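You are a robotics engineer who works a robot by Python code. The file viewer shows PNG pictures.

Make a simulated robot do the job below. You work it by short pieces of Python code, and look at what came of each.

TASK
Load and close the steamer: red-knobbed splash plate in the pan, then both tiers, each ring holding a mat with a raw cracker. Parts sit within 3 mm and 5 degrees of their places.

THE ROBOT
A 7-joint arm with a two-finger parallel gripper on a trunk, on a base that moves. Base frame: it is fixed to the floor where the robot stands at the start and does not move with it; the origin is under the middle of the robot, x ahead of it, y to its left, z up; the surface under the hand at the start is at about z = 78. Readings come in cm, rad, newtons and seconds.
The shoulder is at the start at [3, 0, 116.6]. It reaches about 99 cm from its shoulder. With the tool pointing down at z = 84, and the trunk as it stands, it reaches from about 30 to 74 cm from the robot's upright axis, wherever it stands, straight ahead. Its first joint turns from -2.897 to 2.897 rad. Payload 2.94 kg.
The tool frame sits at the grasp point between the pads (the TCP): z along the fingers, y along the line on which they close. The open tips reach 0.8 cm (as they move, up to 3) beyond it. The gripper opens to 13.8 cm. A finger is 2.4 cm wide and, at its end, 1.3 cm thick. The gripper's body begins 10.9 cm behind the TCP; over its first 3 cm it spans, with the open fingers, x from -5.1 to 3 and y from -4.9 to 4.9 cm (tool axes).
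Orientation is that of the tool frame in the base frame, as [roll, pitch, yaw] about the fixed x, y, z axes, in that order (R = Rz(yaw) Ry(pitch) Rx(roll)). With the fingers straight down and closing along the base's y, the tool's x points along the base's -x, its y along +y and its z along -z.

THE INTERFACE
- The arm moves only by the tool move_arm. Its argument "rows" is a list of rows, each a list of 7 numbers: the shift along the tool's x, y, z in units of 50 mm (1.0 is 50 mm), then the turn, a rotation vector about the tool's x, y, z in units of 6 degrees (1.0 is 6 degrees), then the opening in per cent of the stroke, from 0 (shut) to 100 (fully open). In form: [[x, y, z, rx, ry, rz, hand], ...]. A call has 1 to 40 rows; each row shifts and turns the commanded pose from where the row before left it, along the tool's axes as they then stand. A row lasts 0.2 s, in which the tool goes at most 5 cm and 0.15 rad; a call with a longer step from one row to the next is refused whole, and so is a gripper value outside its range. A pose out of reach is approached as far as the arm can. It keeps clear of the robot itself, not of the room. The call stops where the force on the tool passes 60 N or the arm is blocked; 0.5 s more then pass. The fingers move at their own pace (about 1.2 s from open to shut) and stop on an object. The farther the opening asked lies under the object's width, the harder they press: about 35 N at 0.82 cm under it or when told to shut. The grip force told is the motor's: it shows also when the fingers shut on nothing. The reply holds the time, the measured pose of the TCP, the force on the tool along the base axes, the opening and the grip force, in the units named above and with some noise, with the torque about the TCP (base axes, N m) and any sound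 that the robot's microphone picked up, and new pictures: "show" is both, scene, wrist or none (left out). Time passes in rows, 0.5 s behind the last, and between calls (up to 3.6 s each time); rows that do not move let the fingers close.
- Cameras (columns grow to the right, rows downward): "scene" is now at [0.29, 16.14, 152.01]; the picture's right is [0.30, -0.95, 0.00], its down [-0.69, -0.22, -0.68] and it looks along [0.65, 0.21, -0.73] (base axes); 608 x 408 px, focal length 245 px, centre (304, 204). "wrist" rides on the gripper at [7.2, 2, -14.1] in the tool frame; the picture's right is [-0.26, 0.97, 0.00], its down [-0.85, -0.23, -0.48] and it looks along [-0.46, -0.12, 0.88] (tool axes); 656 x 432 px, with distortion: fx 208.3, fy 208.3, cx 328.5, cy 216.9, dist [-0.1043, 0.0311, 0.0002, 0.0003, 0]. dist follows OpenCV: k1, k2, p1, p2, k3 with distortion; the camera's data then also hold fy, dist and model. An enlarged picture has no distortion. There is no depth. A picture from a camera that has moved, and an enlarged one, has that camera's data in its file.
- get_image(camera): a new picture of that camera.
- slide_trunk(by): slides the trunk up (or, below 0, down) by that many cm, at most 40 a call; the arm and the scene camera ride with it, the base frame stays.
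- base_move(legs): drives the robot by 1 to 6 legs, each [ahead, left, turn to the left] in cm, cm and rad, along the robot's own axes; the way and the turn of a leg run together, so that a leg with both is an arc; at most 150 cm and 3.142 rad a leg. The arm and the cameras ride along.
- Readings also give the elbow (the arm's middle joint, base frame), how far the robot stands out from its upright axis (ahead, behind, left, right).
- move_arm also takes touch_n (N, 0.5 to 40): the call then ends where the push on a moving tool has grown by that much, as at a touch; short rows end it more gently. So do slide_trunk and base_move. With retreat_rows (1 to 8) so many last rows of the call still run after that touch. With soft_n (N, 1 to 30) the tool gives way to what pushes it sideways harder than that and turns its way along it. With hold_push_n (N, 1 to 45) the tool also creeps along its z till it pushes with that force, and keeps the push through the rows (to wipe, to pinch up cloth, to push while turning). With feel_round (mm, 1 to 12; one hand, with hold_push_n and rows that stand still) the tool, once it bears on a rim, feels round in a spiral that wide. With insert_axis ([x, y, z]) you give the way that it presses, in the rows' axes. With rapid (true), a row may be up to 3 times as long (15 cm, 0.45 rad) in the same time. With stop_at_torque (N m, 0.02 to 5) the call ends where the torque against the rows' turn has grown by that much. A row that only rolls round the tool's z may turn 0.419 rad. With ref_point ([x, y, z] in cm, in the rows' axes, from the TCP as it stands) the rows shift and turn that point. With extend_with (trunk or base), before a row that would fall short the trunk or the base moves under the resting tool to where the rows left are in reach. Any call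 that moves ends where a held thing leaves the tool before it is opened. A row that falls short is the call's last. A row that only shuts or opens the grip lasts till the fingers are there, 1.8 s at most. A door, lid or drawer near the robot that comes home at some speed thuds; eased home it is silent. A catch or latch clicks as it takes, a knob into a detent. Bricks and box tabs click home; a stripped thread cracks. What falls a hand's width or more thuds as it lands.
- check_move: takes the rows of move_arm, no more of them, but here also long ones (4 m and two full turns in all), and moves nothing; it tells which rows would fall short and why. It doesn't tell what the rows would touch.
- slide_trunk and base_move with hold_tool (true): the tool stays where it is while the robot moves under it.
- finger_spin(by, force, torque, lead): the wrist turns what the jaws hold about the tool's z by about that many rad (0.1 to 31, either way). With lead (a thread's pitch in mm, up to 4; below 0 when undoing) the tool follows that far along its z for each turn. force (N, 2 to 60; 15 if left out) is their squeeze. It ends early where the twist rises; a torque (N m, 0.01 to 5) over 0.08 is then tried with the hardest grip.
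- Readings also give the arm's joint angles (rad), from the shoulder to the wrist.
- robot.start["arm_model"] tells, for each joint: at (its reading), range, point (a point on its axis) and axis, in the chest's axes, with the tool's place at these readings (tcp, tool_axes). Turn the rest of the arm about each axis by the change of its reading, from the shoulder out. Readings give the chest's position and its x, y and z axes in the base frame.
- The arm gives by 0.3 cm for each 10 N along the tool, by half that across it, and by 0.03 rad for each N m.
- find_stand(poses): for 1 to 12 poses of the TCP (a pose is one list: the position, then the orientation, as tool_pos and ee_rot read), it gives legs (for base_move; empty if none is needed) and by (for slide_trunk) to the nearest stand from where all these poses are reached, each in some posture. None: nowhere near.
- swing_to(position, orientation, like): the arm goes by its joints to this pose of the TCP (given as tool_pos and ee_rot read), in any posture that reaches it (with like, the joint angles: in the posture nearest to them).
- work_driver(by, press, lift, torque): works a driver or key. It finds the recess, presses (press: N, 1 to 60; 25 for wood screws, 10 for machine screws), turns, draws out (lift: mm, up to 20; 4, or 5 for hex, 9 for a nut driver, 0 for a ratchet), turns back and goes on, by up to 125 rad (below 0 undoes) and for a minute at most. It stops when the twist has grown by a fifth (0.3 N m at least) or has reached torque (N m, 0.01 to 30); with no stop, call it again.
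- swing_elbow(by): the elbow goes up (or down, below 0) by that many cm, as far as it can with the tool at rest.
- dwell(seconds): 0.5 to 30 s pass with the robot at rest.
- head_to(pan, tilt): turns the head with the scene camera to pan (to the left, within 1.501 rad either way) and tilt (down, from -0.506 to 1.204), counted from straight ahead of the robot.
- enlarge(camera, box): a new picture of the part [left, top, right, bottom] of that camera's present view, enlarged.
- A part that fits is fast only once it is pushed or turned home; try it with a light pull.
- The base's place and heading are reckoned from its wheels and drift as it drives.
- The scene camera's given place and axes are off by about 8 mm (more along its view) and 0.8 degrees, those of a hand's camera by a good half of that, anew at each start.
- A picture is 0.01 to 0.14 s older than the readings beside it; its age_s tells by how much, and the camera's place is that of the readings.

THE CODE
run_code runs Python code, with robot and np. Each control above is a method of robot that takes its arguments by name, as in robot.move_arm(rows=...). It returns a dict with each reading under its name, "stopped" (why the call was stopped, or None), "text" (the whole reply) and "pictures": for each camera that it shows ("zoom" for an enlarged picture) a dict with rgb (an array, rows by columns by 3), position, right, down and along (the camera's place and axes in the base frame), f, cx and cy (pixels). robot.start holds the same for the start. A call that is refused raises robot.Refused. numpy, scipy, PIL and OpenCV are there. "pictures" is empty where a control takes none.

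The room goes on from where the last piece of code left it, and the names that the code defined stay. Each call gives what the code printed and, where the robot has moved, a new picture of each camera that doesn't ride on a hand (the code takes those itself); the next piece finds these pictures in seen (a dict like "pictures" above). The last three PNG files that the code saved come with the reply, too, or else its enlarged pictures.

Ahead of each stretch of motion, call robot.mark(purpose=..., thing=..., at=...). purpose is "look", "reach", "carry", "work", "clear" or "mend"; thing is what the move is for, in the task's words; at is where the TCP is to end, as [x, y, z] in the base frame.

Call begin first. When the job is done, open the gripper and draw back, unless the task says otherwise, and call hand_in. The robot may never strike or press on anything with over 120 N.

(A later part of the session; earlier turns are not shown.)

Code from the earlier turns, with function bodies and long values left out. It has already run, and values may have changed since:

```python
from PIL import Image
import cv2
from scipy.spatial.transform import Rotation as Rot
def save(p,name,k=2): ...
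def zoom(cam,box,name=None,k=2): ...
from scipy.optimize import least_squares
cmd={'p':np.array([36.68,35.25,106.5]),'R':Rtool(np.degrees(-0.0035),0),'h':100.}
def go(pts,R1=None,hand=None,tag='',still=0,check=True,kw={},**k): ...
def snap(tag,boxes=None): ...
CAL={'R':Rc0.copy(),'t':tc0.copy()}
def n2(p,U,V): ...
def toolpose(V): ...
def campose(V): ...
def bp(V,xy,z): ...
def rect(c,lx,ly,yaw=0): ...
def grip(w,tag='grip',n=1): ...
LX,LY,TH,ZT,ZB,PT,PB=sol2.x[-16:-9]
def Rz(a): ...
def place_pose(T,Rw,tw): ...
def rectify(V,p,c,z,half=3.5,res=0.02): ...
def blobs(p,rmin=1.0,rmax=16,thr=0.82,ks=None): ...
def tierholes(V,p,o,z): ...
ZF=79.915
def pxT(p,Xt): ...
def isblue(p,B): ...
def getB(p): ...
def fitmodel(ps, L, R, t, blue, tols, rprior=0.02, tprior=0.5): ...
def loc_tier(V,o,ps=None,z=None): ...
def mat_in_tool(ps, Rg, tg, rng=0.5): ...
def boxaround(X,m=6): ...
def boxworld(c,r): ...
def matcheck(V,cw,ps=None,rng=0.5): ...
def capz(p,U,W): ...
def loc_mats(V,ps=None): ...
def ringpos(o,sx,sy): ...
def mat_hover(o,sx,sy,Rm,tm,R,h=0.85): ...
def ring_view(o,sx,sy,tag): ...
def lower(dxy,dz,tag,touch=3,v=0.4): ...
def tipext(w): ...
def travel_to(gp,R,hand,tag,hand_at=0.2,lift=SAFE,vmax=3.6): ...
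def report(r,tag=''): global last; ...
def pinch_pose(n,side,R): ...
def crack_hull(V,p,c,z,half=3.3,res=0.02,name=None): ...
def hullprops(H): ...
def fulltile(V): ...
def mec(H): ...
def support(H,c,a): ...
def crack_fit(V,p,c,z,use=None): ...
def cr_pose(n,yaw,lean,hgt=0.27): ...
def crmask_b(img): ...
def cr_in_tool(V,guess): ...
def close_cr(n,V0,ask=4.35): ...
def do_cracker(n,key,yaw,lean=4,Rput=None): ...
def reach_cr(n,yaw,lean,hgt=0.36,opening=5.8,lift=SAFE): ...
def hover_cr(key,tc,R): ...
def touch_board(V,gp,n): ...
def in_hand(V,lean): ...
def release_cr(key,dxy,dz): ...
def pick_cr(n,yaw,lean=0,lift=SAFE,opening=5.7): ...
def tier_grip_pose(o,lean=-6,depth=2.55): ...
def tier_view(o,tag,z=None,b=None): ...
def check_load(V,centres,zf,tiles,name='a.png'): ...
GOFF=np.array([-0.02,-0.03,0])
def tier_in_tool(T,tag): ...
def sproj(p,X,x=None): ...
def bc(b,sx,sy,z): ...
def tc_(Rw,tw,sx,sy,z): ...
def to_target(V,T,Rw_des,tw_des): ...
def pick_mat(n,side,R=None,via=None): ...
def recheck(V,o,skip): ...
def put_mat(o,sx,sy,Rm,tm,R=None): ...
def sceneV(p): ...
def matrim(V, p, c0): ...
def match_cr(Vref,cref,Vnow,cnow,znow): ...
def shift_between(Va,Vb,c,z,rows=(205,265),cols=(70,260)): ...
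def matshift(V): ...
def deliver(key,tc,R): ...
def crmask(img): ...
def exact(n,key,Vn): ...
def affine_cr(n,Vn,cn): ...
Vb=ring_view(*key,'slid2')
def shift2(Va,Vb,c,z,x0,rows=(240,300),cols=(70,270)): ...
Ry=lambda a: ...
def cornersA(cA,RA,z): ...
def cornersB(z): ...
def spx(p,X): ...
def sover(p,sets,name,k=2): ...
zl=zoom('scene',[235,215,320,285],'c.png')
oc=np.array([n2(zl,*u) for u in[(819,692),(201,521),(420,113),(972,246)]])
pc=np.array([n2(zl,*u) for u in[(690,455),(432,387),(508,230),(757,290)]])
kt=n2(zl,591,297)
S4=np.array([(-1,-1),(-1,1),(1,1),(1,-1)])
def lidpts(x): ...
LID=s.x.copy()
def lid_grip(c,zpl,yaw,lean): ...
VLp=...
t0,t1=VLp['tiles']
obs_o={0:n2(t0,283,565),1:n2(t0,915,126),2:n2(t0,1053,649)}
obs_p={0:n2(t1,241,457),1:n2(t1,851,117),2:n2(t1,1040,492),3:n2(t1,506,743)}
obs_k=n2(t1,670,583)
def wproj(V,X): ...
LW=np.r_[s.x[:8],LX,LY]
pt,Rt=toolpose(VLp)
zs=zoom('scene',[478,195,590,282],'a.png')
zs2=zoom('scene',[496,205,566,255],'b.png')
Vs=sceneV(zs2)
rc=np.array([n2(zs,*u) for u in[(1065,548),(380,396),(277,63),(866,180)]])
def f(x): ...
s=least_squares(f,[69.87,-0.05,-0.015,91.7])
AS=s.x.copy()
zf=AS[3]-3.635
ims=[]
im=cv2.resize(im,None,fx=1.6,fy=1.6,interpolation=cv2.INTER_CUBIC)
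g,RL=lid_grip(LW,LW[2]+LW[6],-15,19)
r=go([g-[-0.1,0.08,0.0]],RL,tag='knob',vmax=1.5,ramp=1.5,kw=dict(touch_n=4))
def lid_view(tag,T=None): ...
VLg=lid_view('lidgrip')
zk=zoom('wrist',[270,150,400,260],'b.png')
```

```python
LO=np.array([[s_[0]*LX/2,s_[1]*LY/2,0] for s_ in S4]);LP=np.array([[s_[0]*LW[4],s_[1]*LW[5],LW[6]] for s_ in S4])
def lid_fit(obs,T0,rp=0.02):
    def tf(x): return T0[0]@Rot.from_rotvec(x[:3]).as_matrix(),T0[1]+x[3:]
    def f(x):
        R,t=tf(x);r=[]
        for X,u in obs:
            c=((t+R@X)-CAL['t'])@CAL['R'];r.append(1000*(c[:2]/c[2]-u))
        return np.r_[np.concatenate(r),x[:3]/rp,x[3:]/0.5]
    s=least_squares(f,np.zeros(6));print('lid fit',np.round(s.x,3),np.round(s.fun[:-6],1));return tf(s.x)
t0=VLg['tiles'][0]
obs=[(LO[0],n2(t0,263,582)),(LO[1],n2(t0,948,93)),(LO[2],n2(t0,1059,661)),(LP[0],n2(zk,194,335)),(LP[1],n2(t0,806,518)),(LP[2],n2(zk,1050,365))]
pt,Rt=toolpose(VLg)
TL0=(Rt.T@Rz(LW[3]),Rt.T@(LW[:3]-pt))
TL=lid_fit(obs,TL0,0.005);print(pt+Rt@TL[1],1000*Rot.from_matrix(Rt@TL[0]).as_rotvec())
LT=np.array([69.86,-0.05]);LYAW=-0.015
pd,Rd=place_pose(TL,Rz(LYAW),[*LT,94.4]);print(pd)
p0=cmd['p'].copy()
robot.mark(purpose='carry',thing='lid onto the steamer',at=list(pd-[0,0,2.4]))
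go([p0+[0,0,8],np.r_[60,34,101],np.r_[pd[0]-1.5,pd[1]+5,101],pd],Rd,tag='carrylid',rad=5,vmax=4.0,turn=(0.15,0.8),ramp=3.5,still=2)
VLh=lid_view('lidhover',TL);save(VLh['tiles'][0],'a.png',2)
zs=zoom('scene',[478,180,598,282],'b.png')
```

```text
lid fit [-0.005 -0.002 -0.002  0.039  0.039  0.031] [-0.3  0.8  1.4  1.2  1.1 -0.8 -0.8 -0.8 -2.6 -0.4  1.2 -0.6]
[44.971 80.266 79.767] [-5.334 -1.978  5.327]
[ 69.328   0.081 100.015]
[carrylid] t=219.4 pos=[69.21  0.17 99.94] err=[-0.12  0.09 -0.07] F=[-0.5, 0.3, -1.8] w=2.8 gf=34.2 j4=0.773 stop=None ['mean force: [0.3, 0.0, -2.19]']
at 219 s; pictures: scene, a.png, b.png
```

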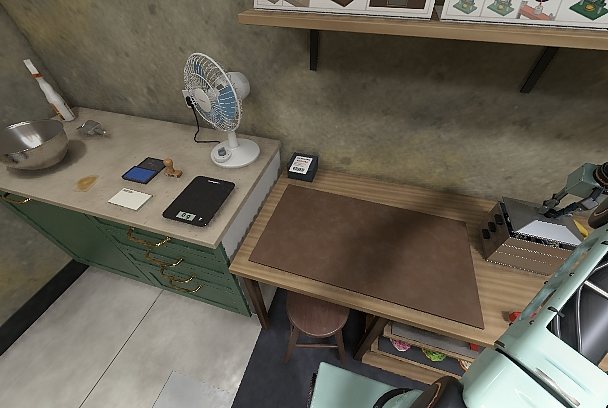

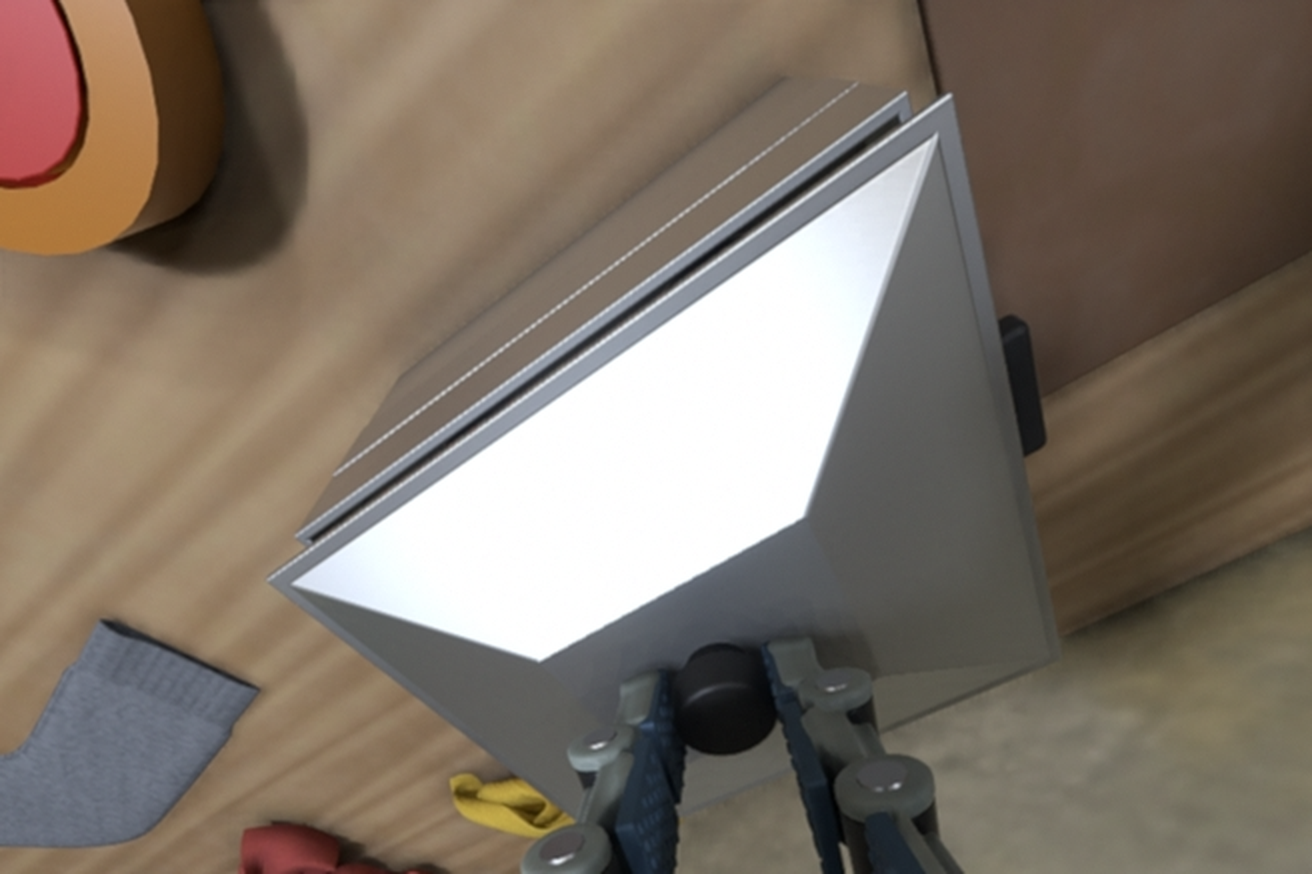

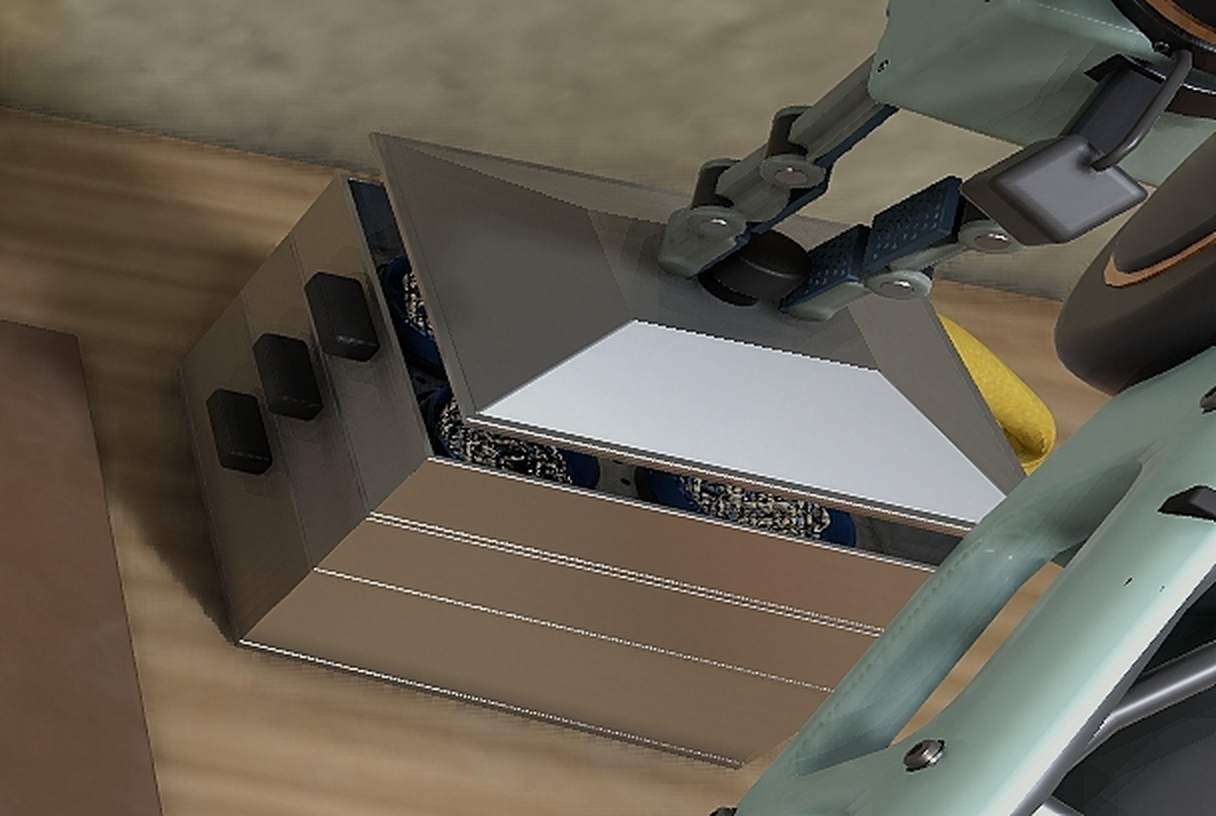

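```python
Rt=cmd['R'];pt=cmd['p']
def toolbox(Xt,r=2.0): return boxaround(np.array([Xt+d for d in np.array([[r,0,0],[-r,0,0],[0,r,0],[0,-r,0]])]),1)
wl=zoom('wrist',toolbox(TL[1]+TL[0]@(LO[1]+[0,0,-1])),'a.png')
wr=zoom('wrist',toolbox(TL[1]+TL[0]@(LO[0]+[0,0,-1])),'b.png')
sl=zoom('scene',[490,192,540,245],'c.png')
```

```text
at 219 s; pictures: a.png, b.png, c.png
```

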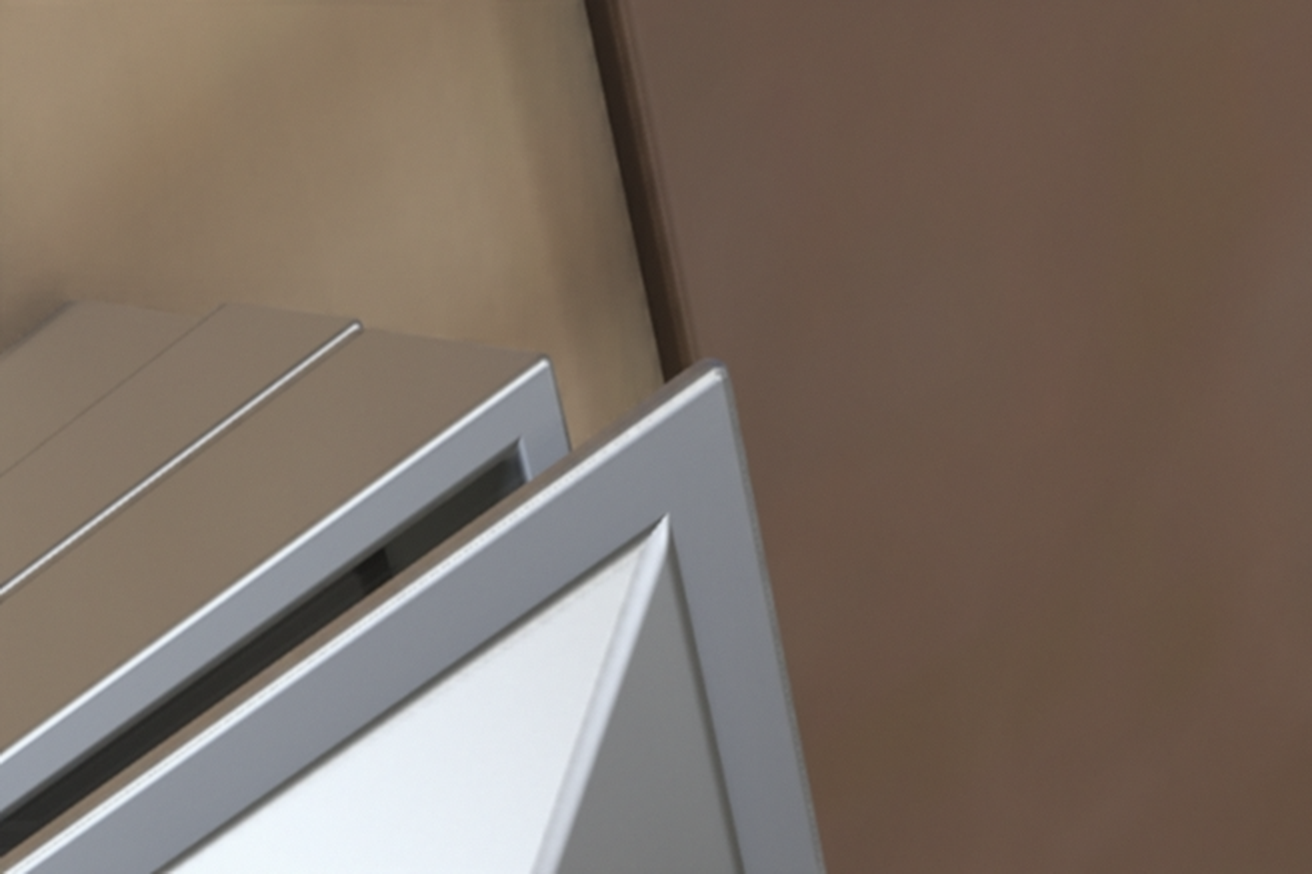

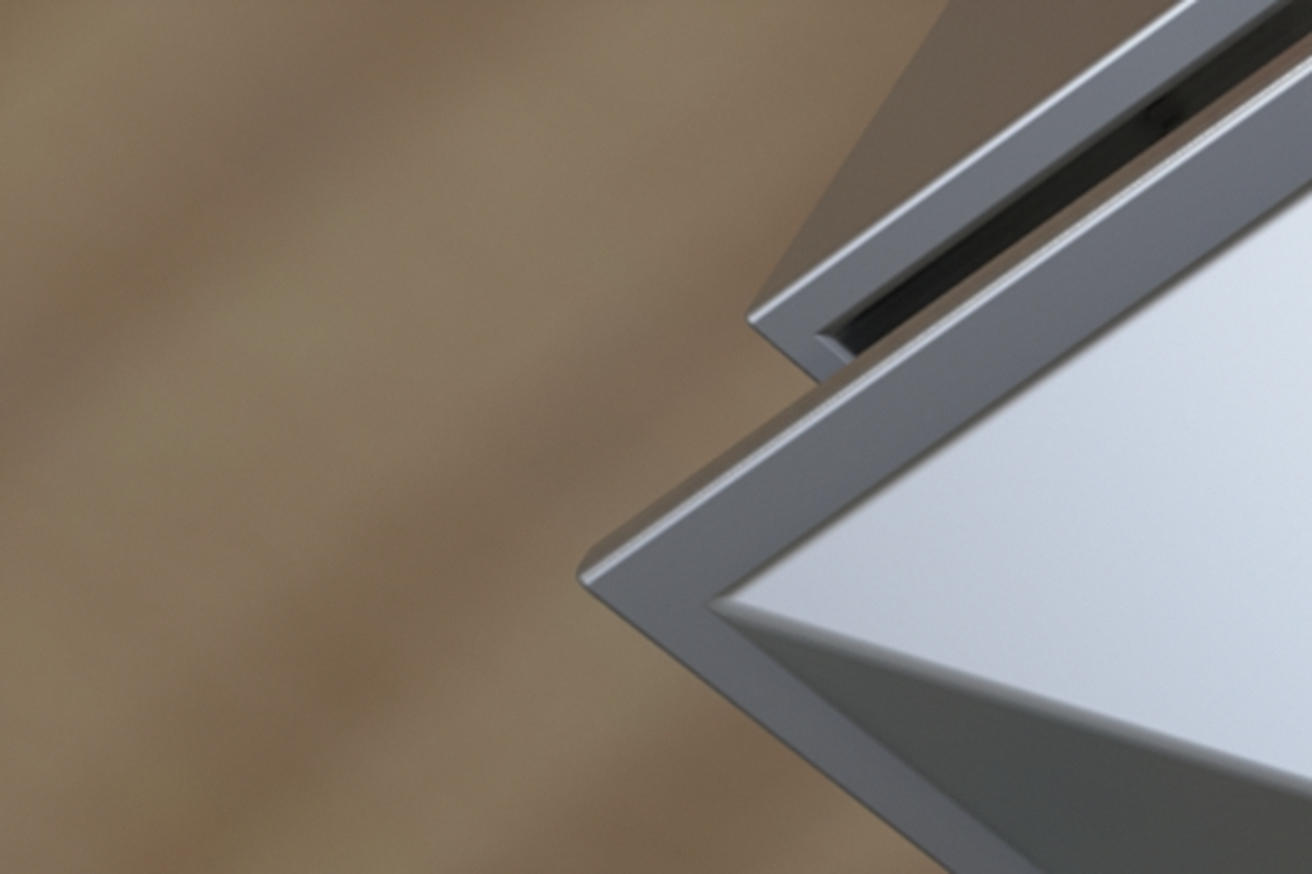

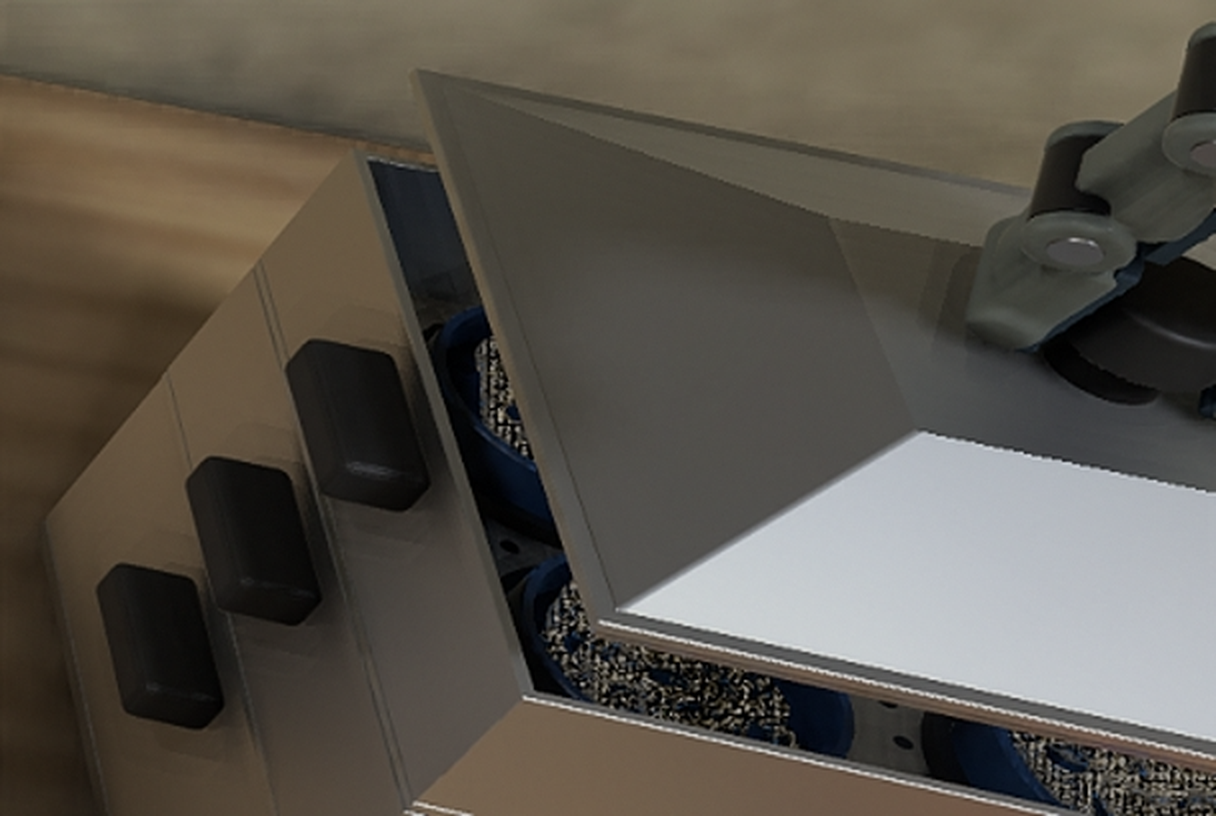

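```python
def joint(V,wlid,wrim,slid,srim,T0):
    pt,Rt=toolpose(V);R0=Rt@T0[0];c0_=pt+Rt@T0[1]
    def un(x):
        Rl=Rot.from_rotvec(x[:3]).as_matrix()@R0;cl=c0_+x[3:6];return Rl,cl,x[6:10],x[10:13]
    def f(x):
        Rl,cl,b,ds=un(x);r=[]
        rim=lambda i:bc(b[:3],*S4[i],b[3])
        for X,u,w in wlid: r.append(w*(wproj(V,cl+Rl@X)[0]-u))
        for i,u,w in wrim: r.append(w*(wproj(V,rim(i))[0]-u))
        for X,u,p in slid: r.append(3000*(sproj(p,cl+Rl@X+ds)[0]-u))
        for i,u,p in srim: r.append(3000*(sproj(p,rim(i)+ds)[0]-u))
        return np.r_[np.concatenate(r),x[:3]/0.01,x[3:6]/0.2,ds/0.15,(b[3]-91.75)/0.2]
    s=least_squares(f,np.r_[np.zeros(6),69.86,-0.05,-0.015,91.75,0,0,0]);Rl,cl,b,ds=un(s.x)
    print('lid',cl,'rot',1000*Rot.from_matrix(Rl).as_rotvec(),'\nrim',b,'ds',ds,'\nres',np.round(s.fun,1))
    return (Rt.T@Rl,Rt.T@(cl-pt)),b
t0=VLh['tiles'][0]
wlid=[(LO[1],n2(wl,724,366),1000),(LO[0],n2(wr,578,579),1000),(LO[2],n2(t0,1061,658),700),(LP[0],n2(t0,540,661),500),(LP[1],n2(t0,807,516),500)]
wrim=[(1,n2(wl,547,357),1000),(0,n2(wr,748,318),1000)]
slid=[(LO[1],n2(sl,598,623),sl),(LO[2],n2(sl,415,69),sl),(LP[1],n2(sl,918,430),sl),(LP[2],n2(sl,830,217),sl),(LP[0],n2(zs,880,371),zs)]
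srim=[(1,n2(sl,524,698),sl),(2,n2(sl,358,149),sl)]
TL2,bR=joint(VLh,wlid,wrim,slid,srim,TL)
pd,Rd=to_target(VLh,TL2,Rz(bR[2]),[bR[0],bR[1],bR[3]+1.4]);print(pd-cmd['p'],Rot.from_matrix(Rd@cmd['R'].T).as_rotvec())
```

```text
lid [69.841  0.03  94.341] rot [  1.569  -7.119 -14.614] 
rim [69.847 -0.066 -0.016 91.868] ds [-0.005 -0.018  0.   ] 
res [-0.6 -0.1  0.8 -1.3  1.3  1.1 -0.6  1.2 -0.1  0.3  0.4  0.7 -0.9 -0.9  0.1 -0.9  0.7  1.5 -1.2 -0.5 -1.9  0.7  2.6 -0.5  2.1 -1.5 -2.7  1.6  0.3
 -0.  -0.   0.  -0.   0.  -0.  -0.1  0.   0.6]
[ 0.046 -0.086 -1.07 ] [-0.002  0.007 -0.001]
at 219 s; pictures: none, as the robot has not moved
```

```python
p0=cmd['p'].copy();d=pd-p0;a=p0+[d[0]*0.8,d[1]*0.8,-0.9];b_=np.r_[a[:2],p0[2]-2.55]
robot.mark(purpose='carry',thing='lid onto the steamer',at=list(b_+[0,0,0.25]))
r=go([a,b_],Rd,tag='seatlid',vmax=0.4,rad=0.2,ramp=1,turn=(0,0.35),kw=dict(touch_n=4))
if r['stopped']: cmd['p']=np.r_[b_[:2],r['tool_pos'][2]]
print('dropped',p0[2]-r['tool_pos'][2]);print(r['text'][:300])
wl=zoom('wrist',toolbox(TL[1]+TL[0]@(LO[1]+[0,0,-1])),'a.png')
wr=zoom('wrist',toolbox(TL[1]+TL[0]@(LO[0]+[0,0,-1])),'b.png')
sl=zoom('scene',[490,192,540,245],'c.png')
```

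```text
[seatlid] t=221.8 pos=[69.44 -0.1  97.8 ] err=[ 0.08 -0.11  0.34] F=[-0.9, 0.3, 0.2] w=2.8 gf=35.3 j4=0.763 stop=stopped in row 8: the force on the tool changed by as much a []
dropped 2.2145497080970102
time: 221.8
tool_pos: [69.44, -0.1, 97.8]
ee_rot: [3.138, 0.328, 2.86]
wrist_force: [-0.9, 0.3, 0.2]
torque: [-0.03, 0.0, 0.06]
width: 2.8
grasp_force: 35.3
joint angles: [0.604, 1.094, 0.028, 0.763, 0.094, 0.976, -0.358]
elbow: [32.16, 21.45, 130.28]
joints allow a turn about the tool's z of: [3.66
at 222 s; pictures: scene, a.png, b.png, c.png
```

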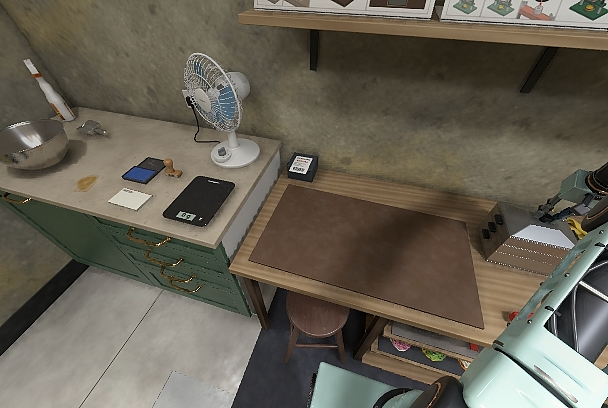

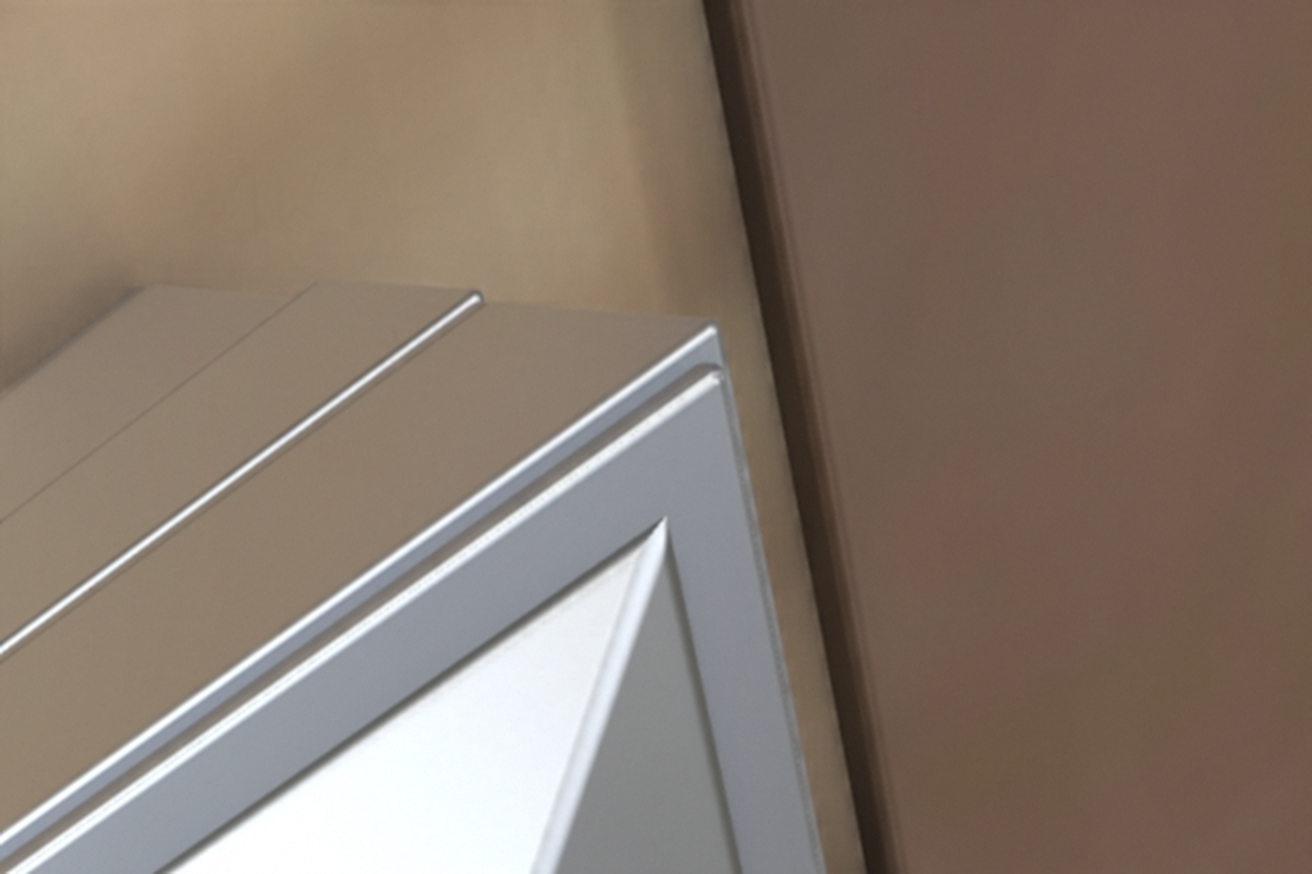

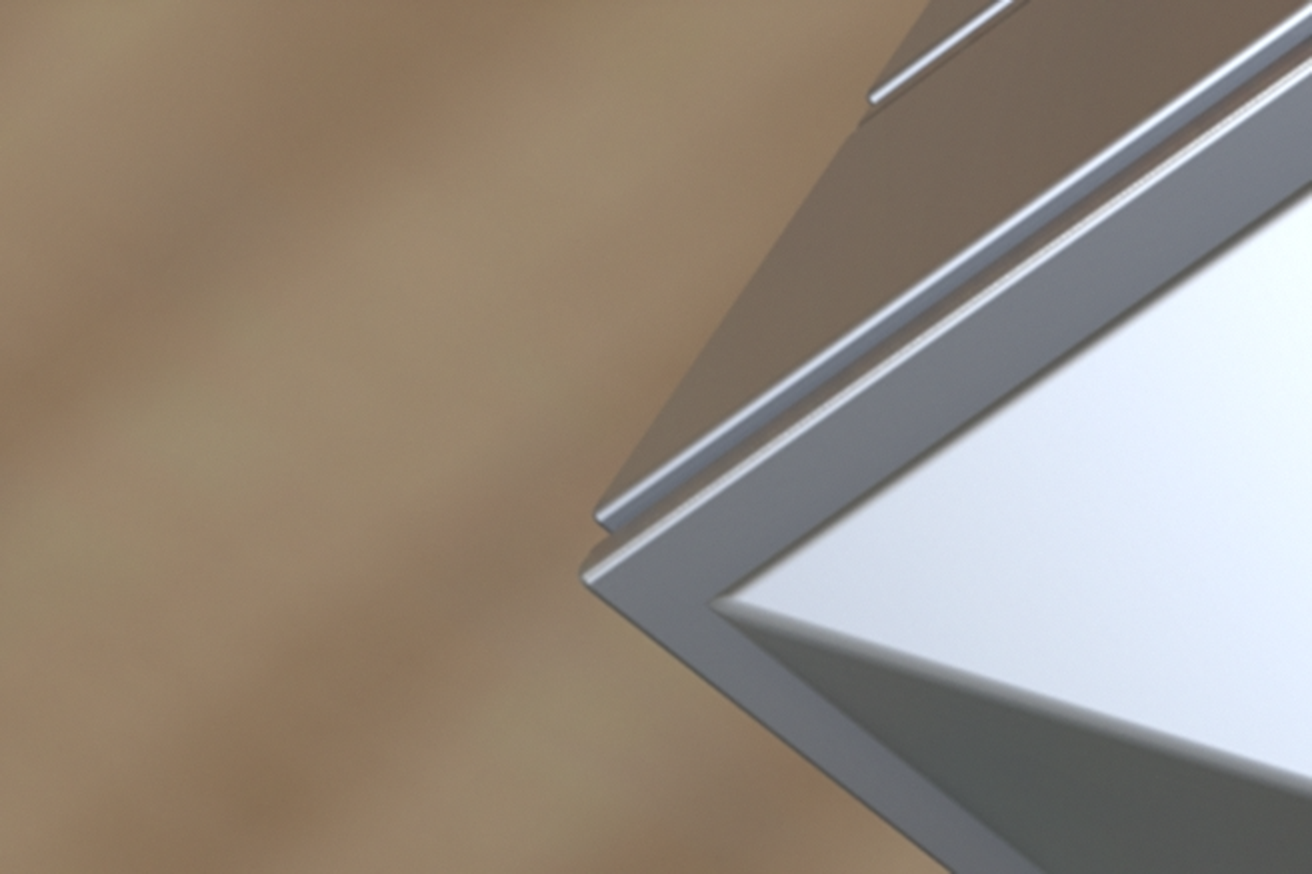

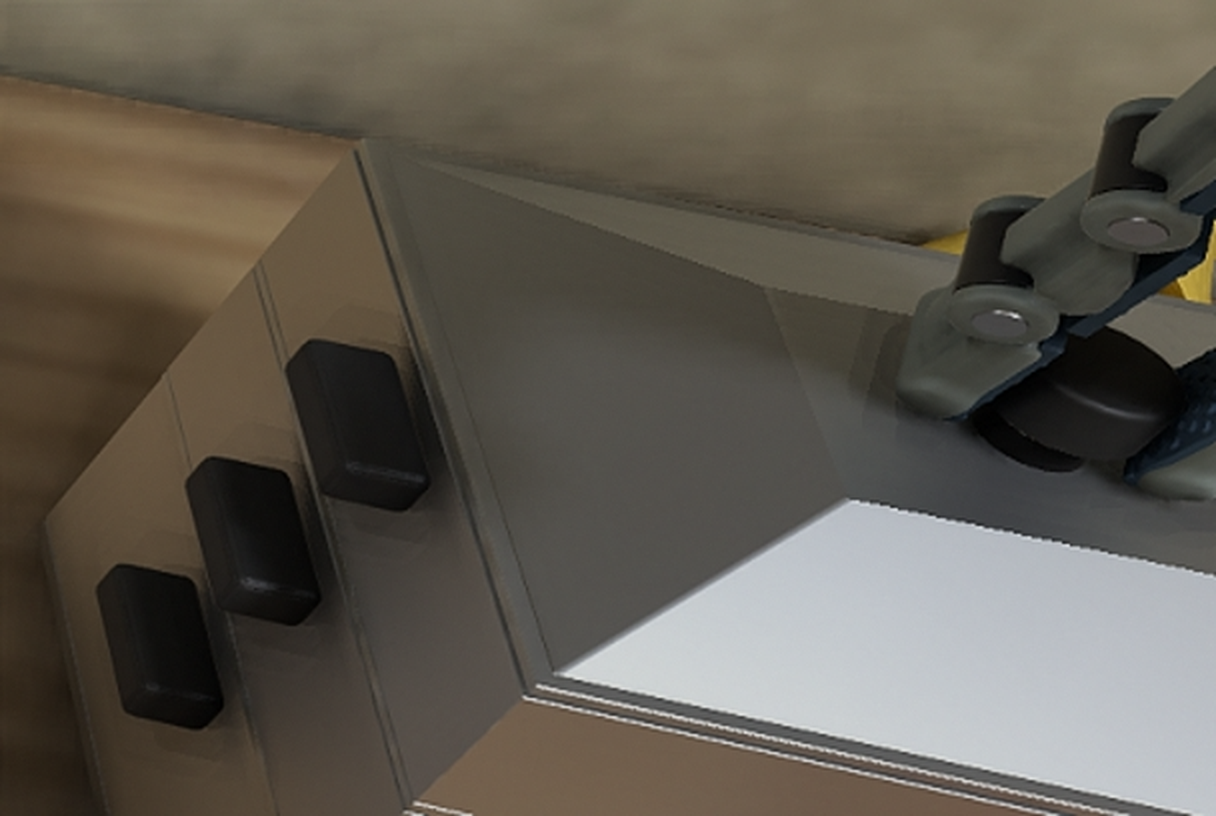

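```python
VLs=lid_view('lidseat',TL)
wl2=zoom('wrist',toolbox(TL[1]+TL[0]@(LO[1]+[0,0,-1])))
wr2=zoom('wrist',toolbox(TL[1]+TL[0]@(LO[0]+[0,0,-5]),3.5),'a.png')
zr=91.87
for nm,u,z in[('pan foot',(145,286),78.3),('tier1 plate',(318,283),zr-3.85-3.85),('tier1 rim',(482,293),zr-3.85),('tier2 rim',(717,323),zr),('lid',(724,367),zr+0.2)]:
    print(nm,bp(VLs,n2(wl,*u),z)[0])
for nm,u,z in[('tier1 rim',(867,99),zr-3.85),('tier2 rim',(594,517),zr),('lid',(580,578),zr+0.2)]:
    print(nm,bp(VLs,n2(wr,*u),z)[0])
```

```text
pan foot [62.087  9.354 78.3  ]
tier1 plate [62.027  9.439 84.17 ]
tier1 rim [62.032  9.467 88.02 ]
tier2 rim [62.085  9.475 91.87 ]
lid [62.208  9.406 92.07 ]
tier1 rim [61.725 -9.358 88.02 ]
tier2 rim [61.797 -9.478 91.87 ]
lid [61.922 -9.644 92.07 ]
at 222 s; pictures: a.png
```

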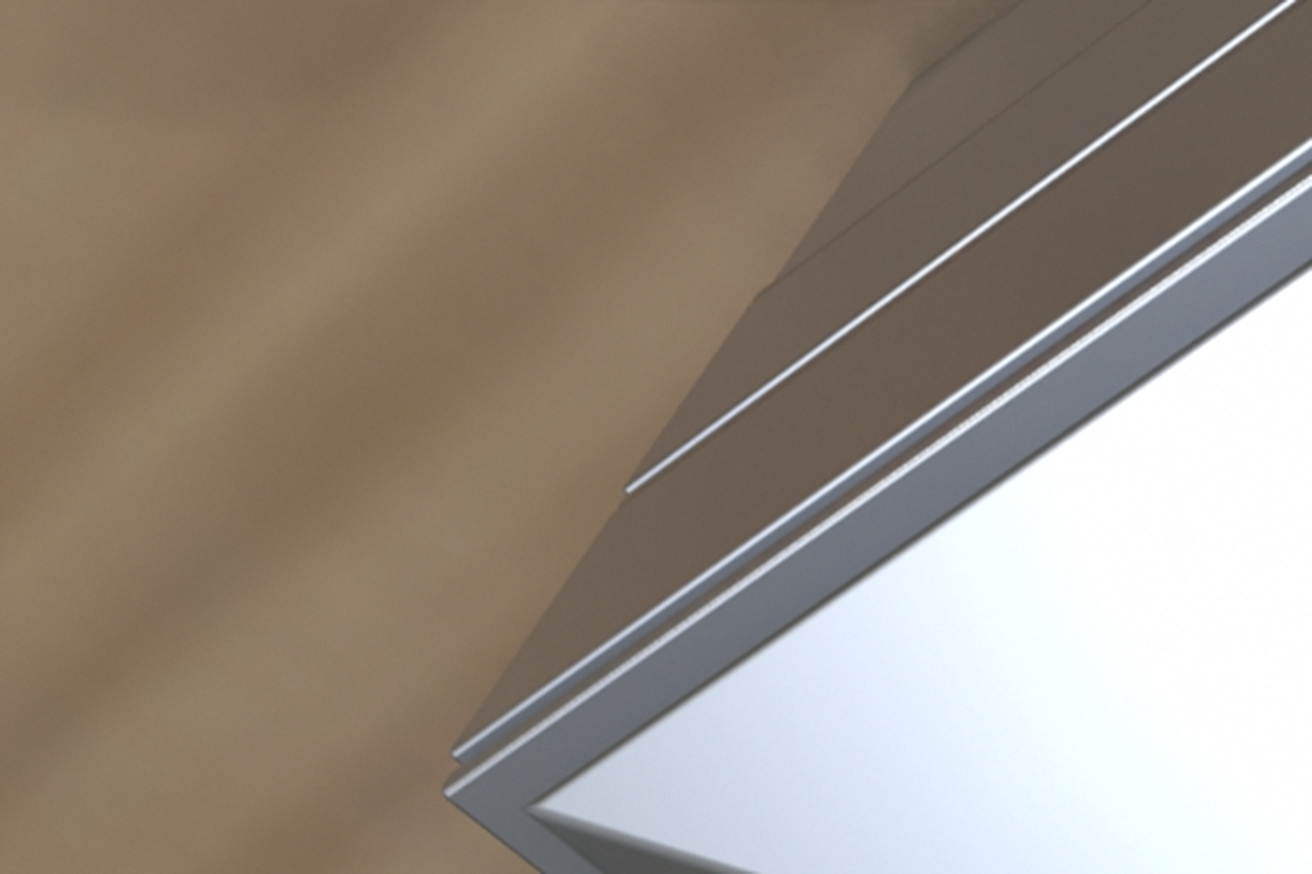

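```python
p0=cmd['p'].copy();R=cmd['R'].copy();end=np.array([57.,8.,108.])
robot.mark(purpose='clear',thing='lid',at=list(end))
grip(5.0,'release')
go([p0-R[:,2]*6,end],R,100,tag='back',rad=3,vmax=3.2,hand_at=0.3)
za=zoom('scene',[478,185,598,282],'a.png')
Vend=snap('end',[boxaround((np.r_[rect([69.86,-0.05,96],LX+3,LY+5,-0.015),rect([69.86,-0.05,78],LX+3,LY+5,-0.015)]-cmd['p'])@cmd['R'],2)])
save(Vend['tiles'][0],'b.png',2)
zb=zoom('scene',[490,192,540,245],'c.png')
```

```text
[release] t=222.6 pos=[69.44 -0.1  97.8 ] err=[ 0.08 -0.11  0.  ] F=[-0.1, -0.9, -0.7] w=4.98 gf=0.1 j4=0.763 stop=None ['mean force: [-0.02, 0.01, 0.21]']
[back] t=224.8 pos=[ 57.04   8.07 107.96] err=[ 0.04  0.07 -0.04] F=[-0.6, -1.0, 0.4] w=13.81 gf=0.1 j4=1.525 stop=None []
at 225 s; pictures: scene, a.png, b.png, c.png
```

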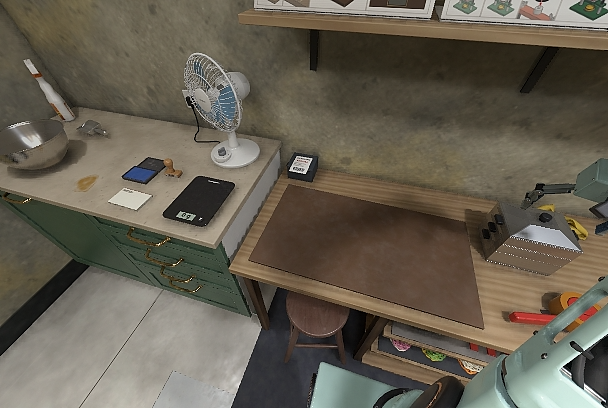

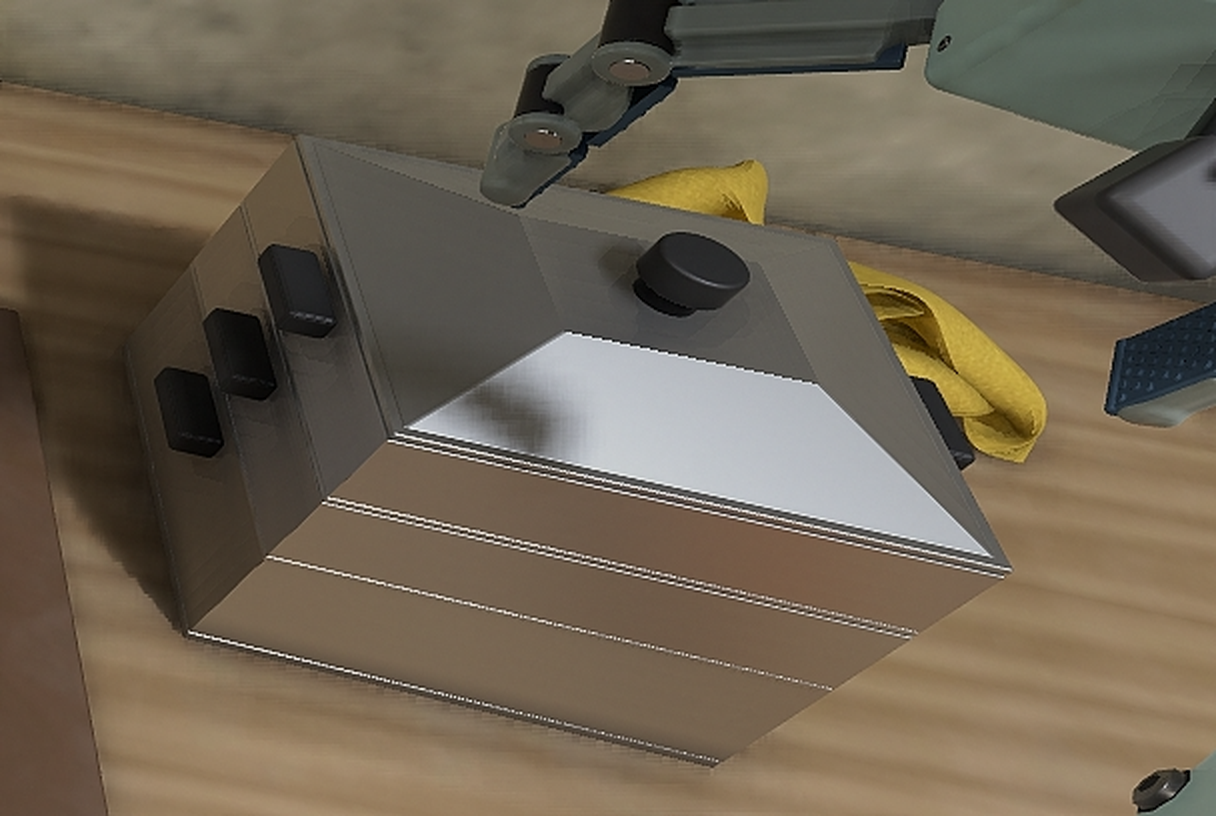

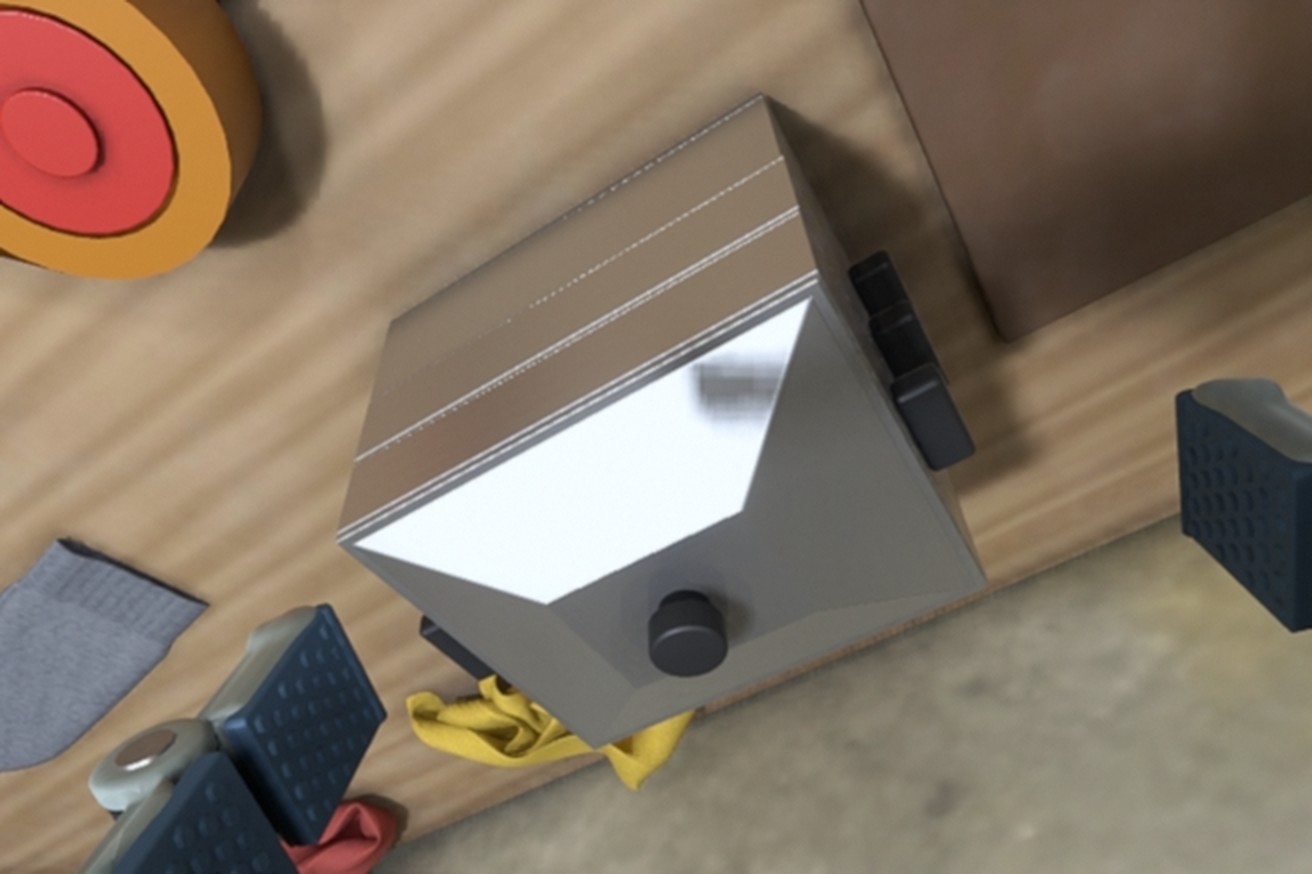

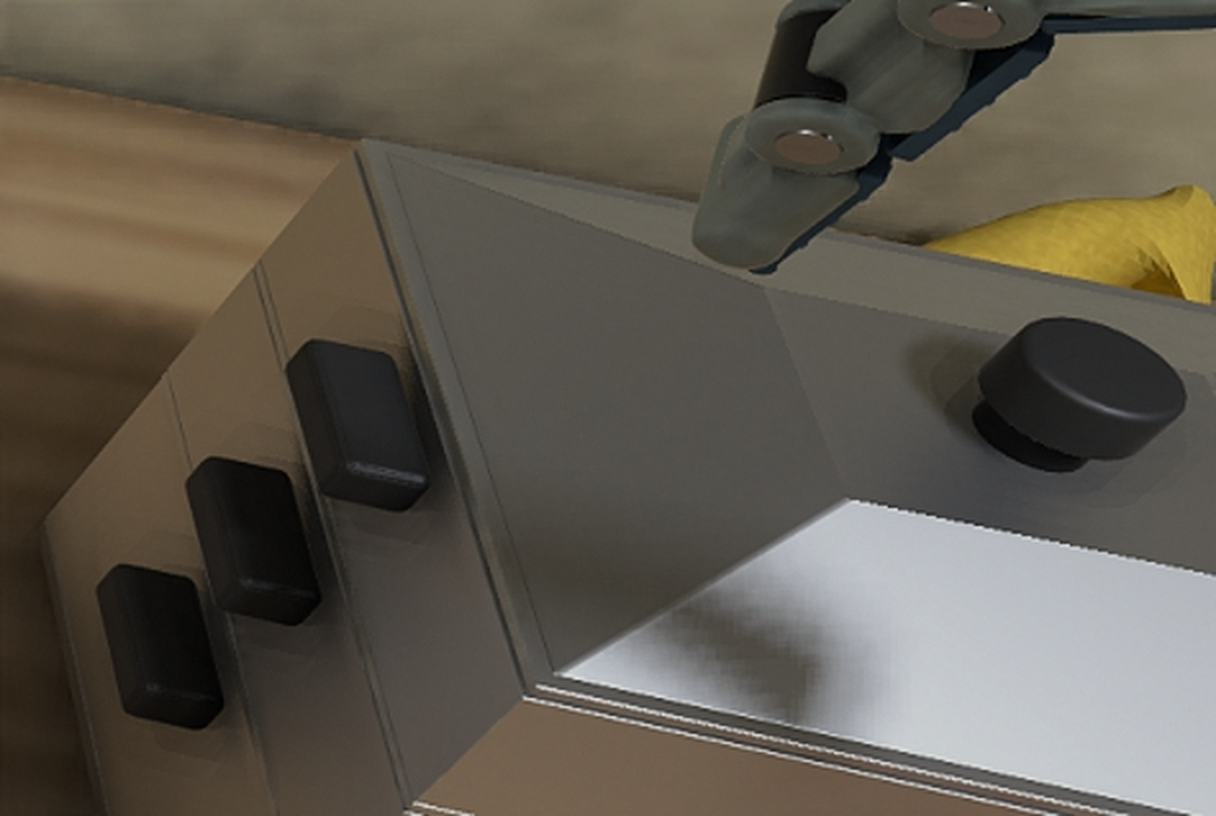

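Request:
hand_in()

```text
Handed in.
```

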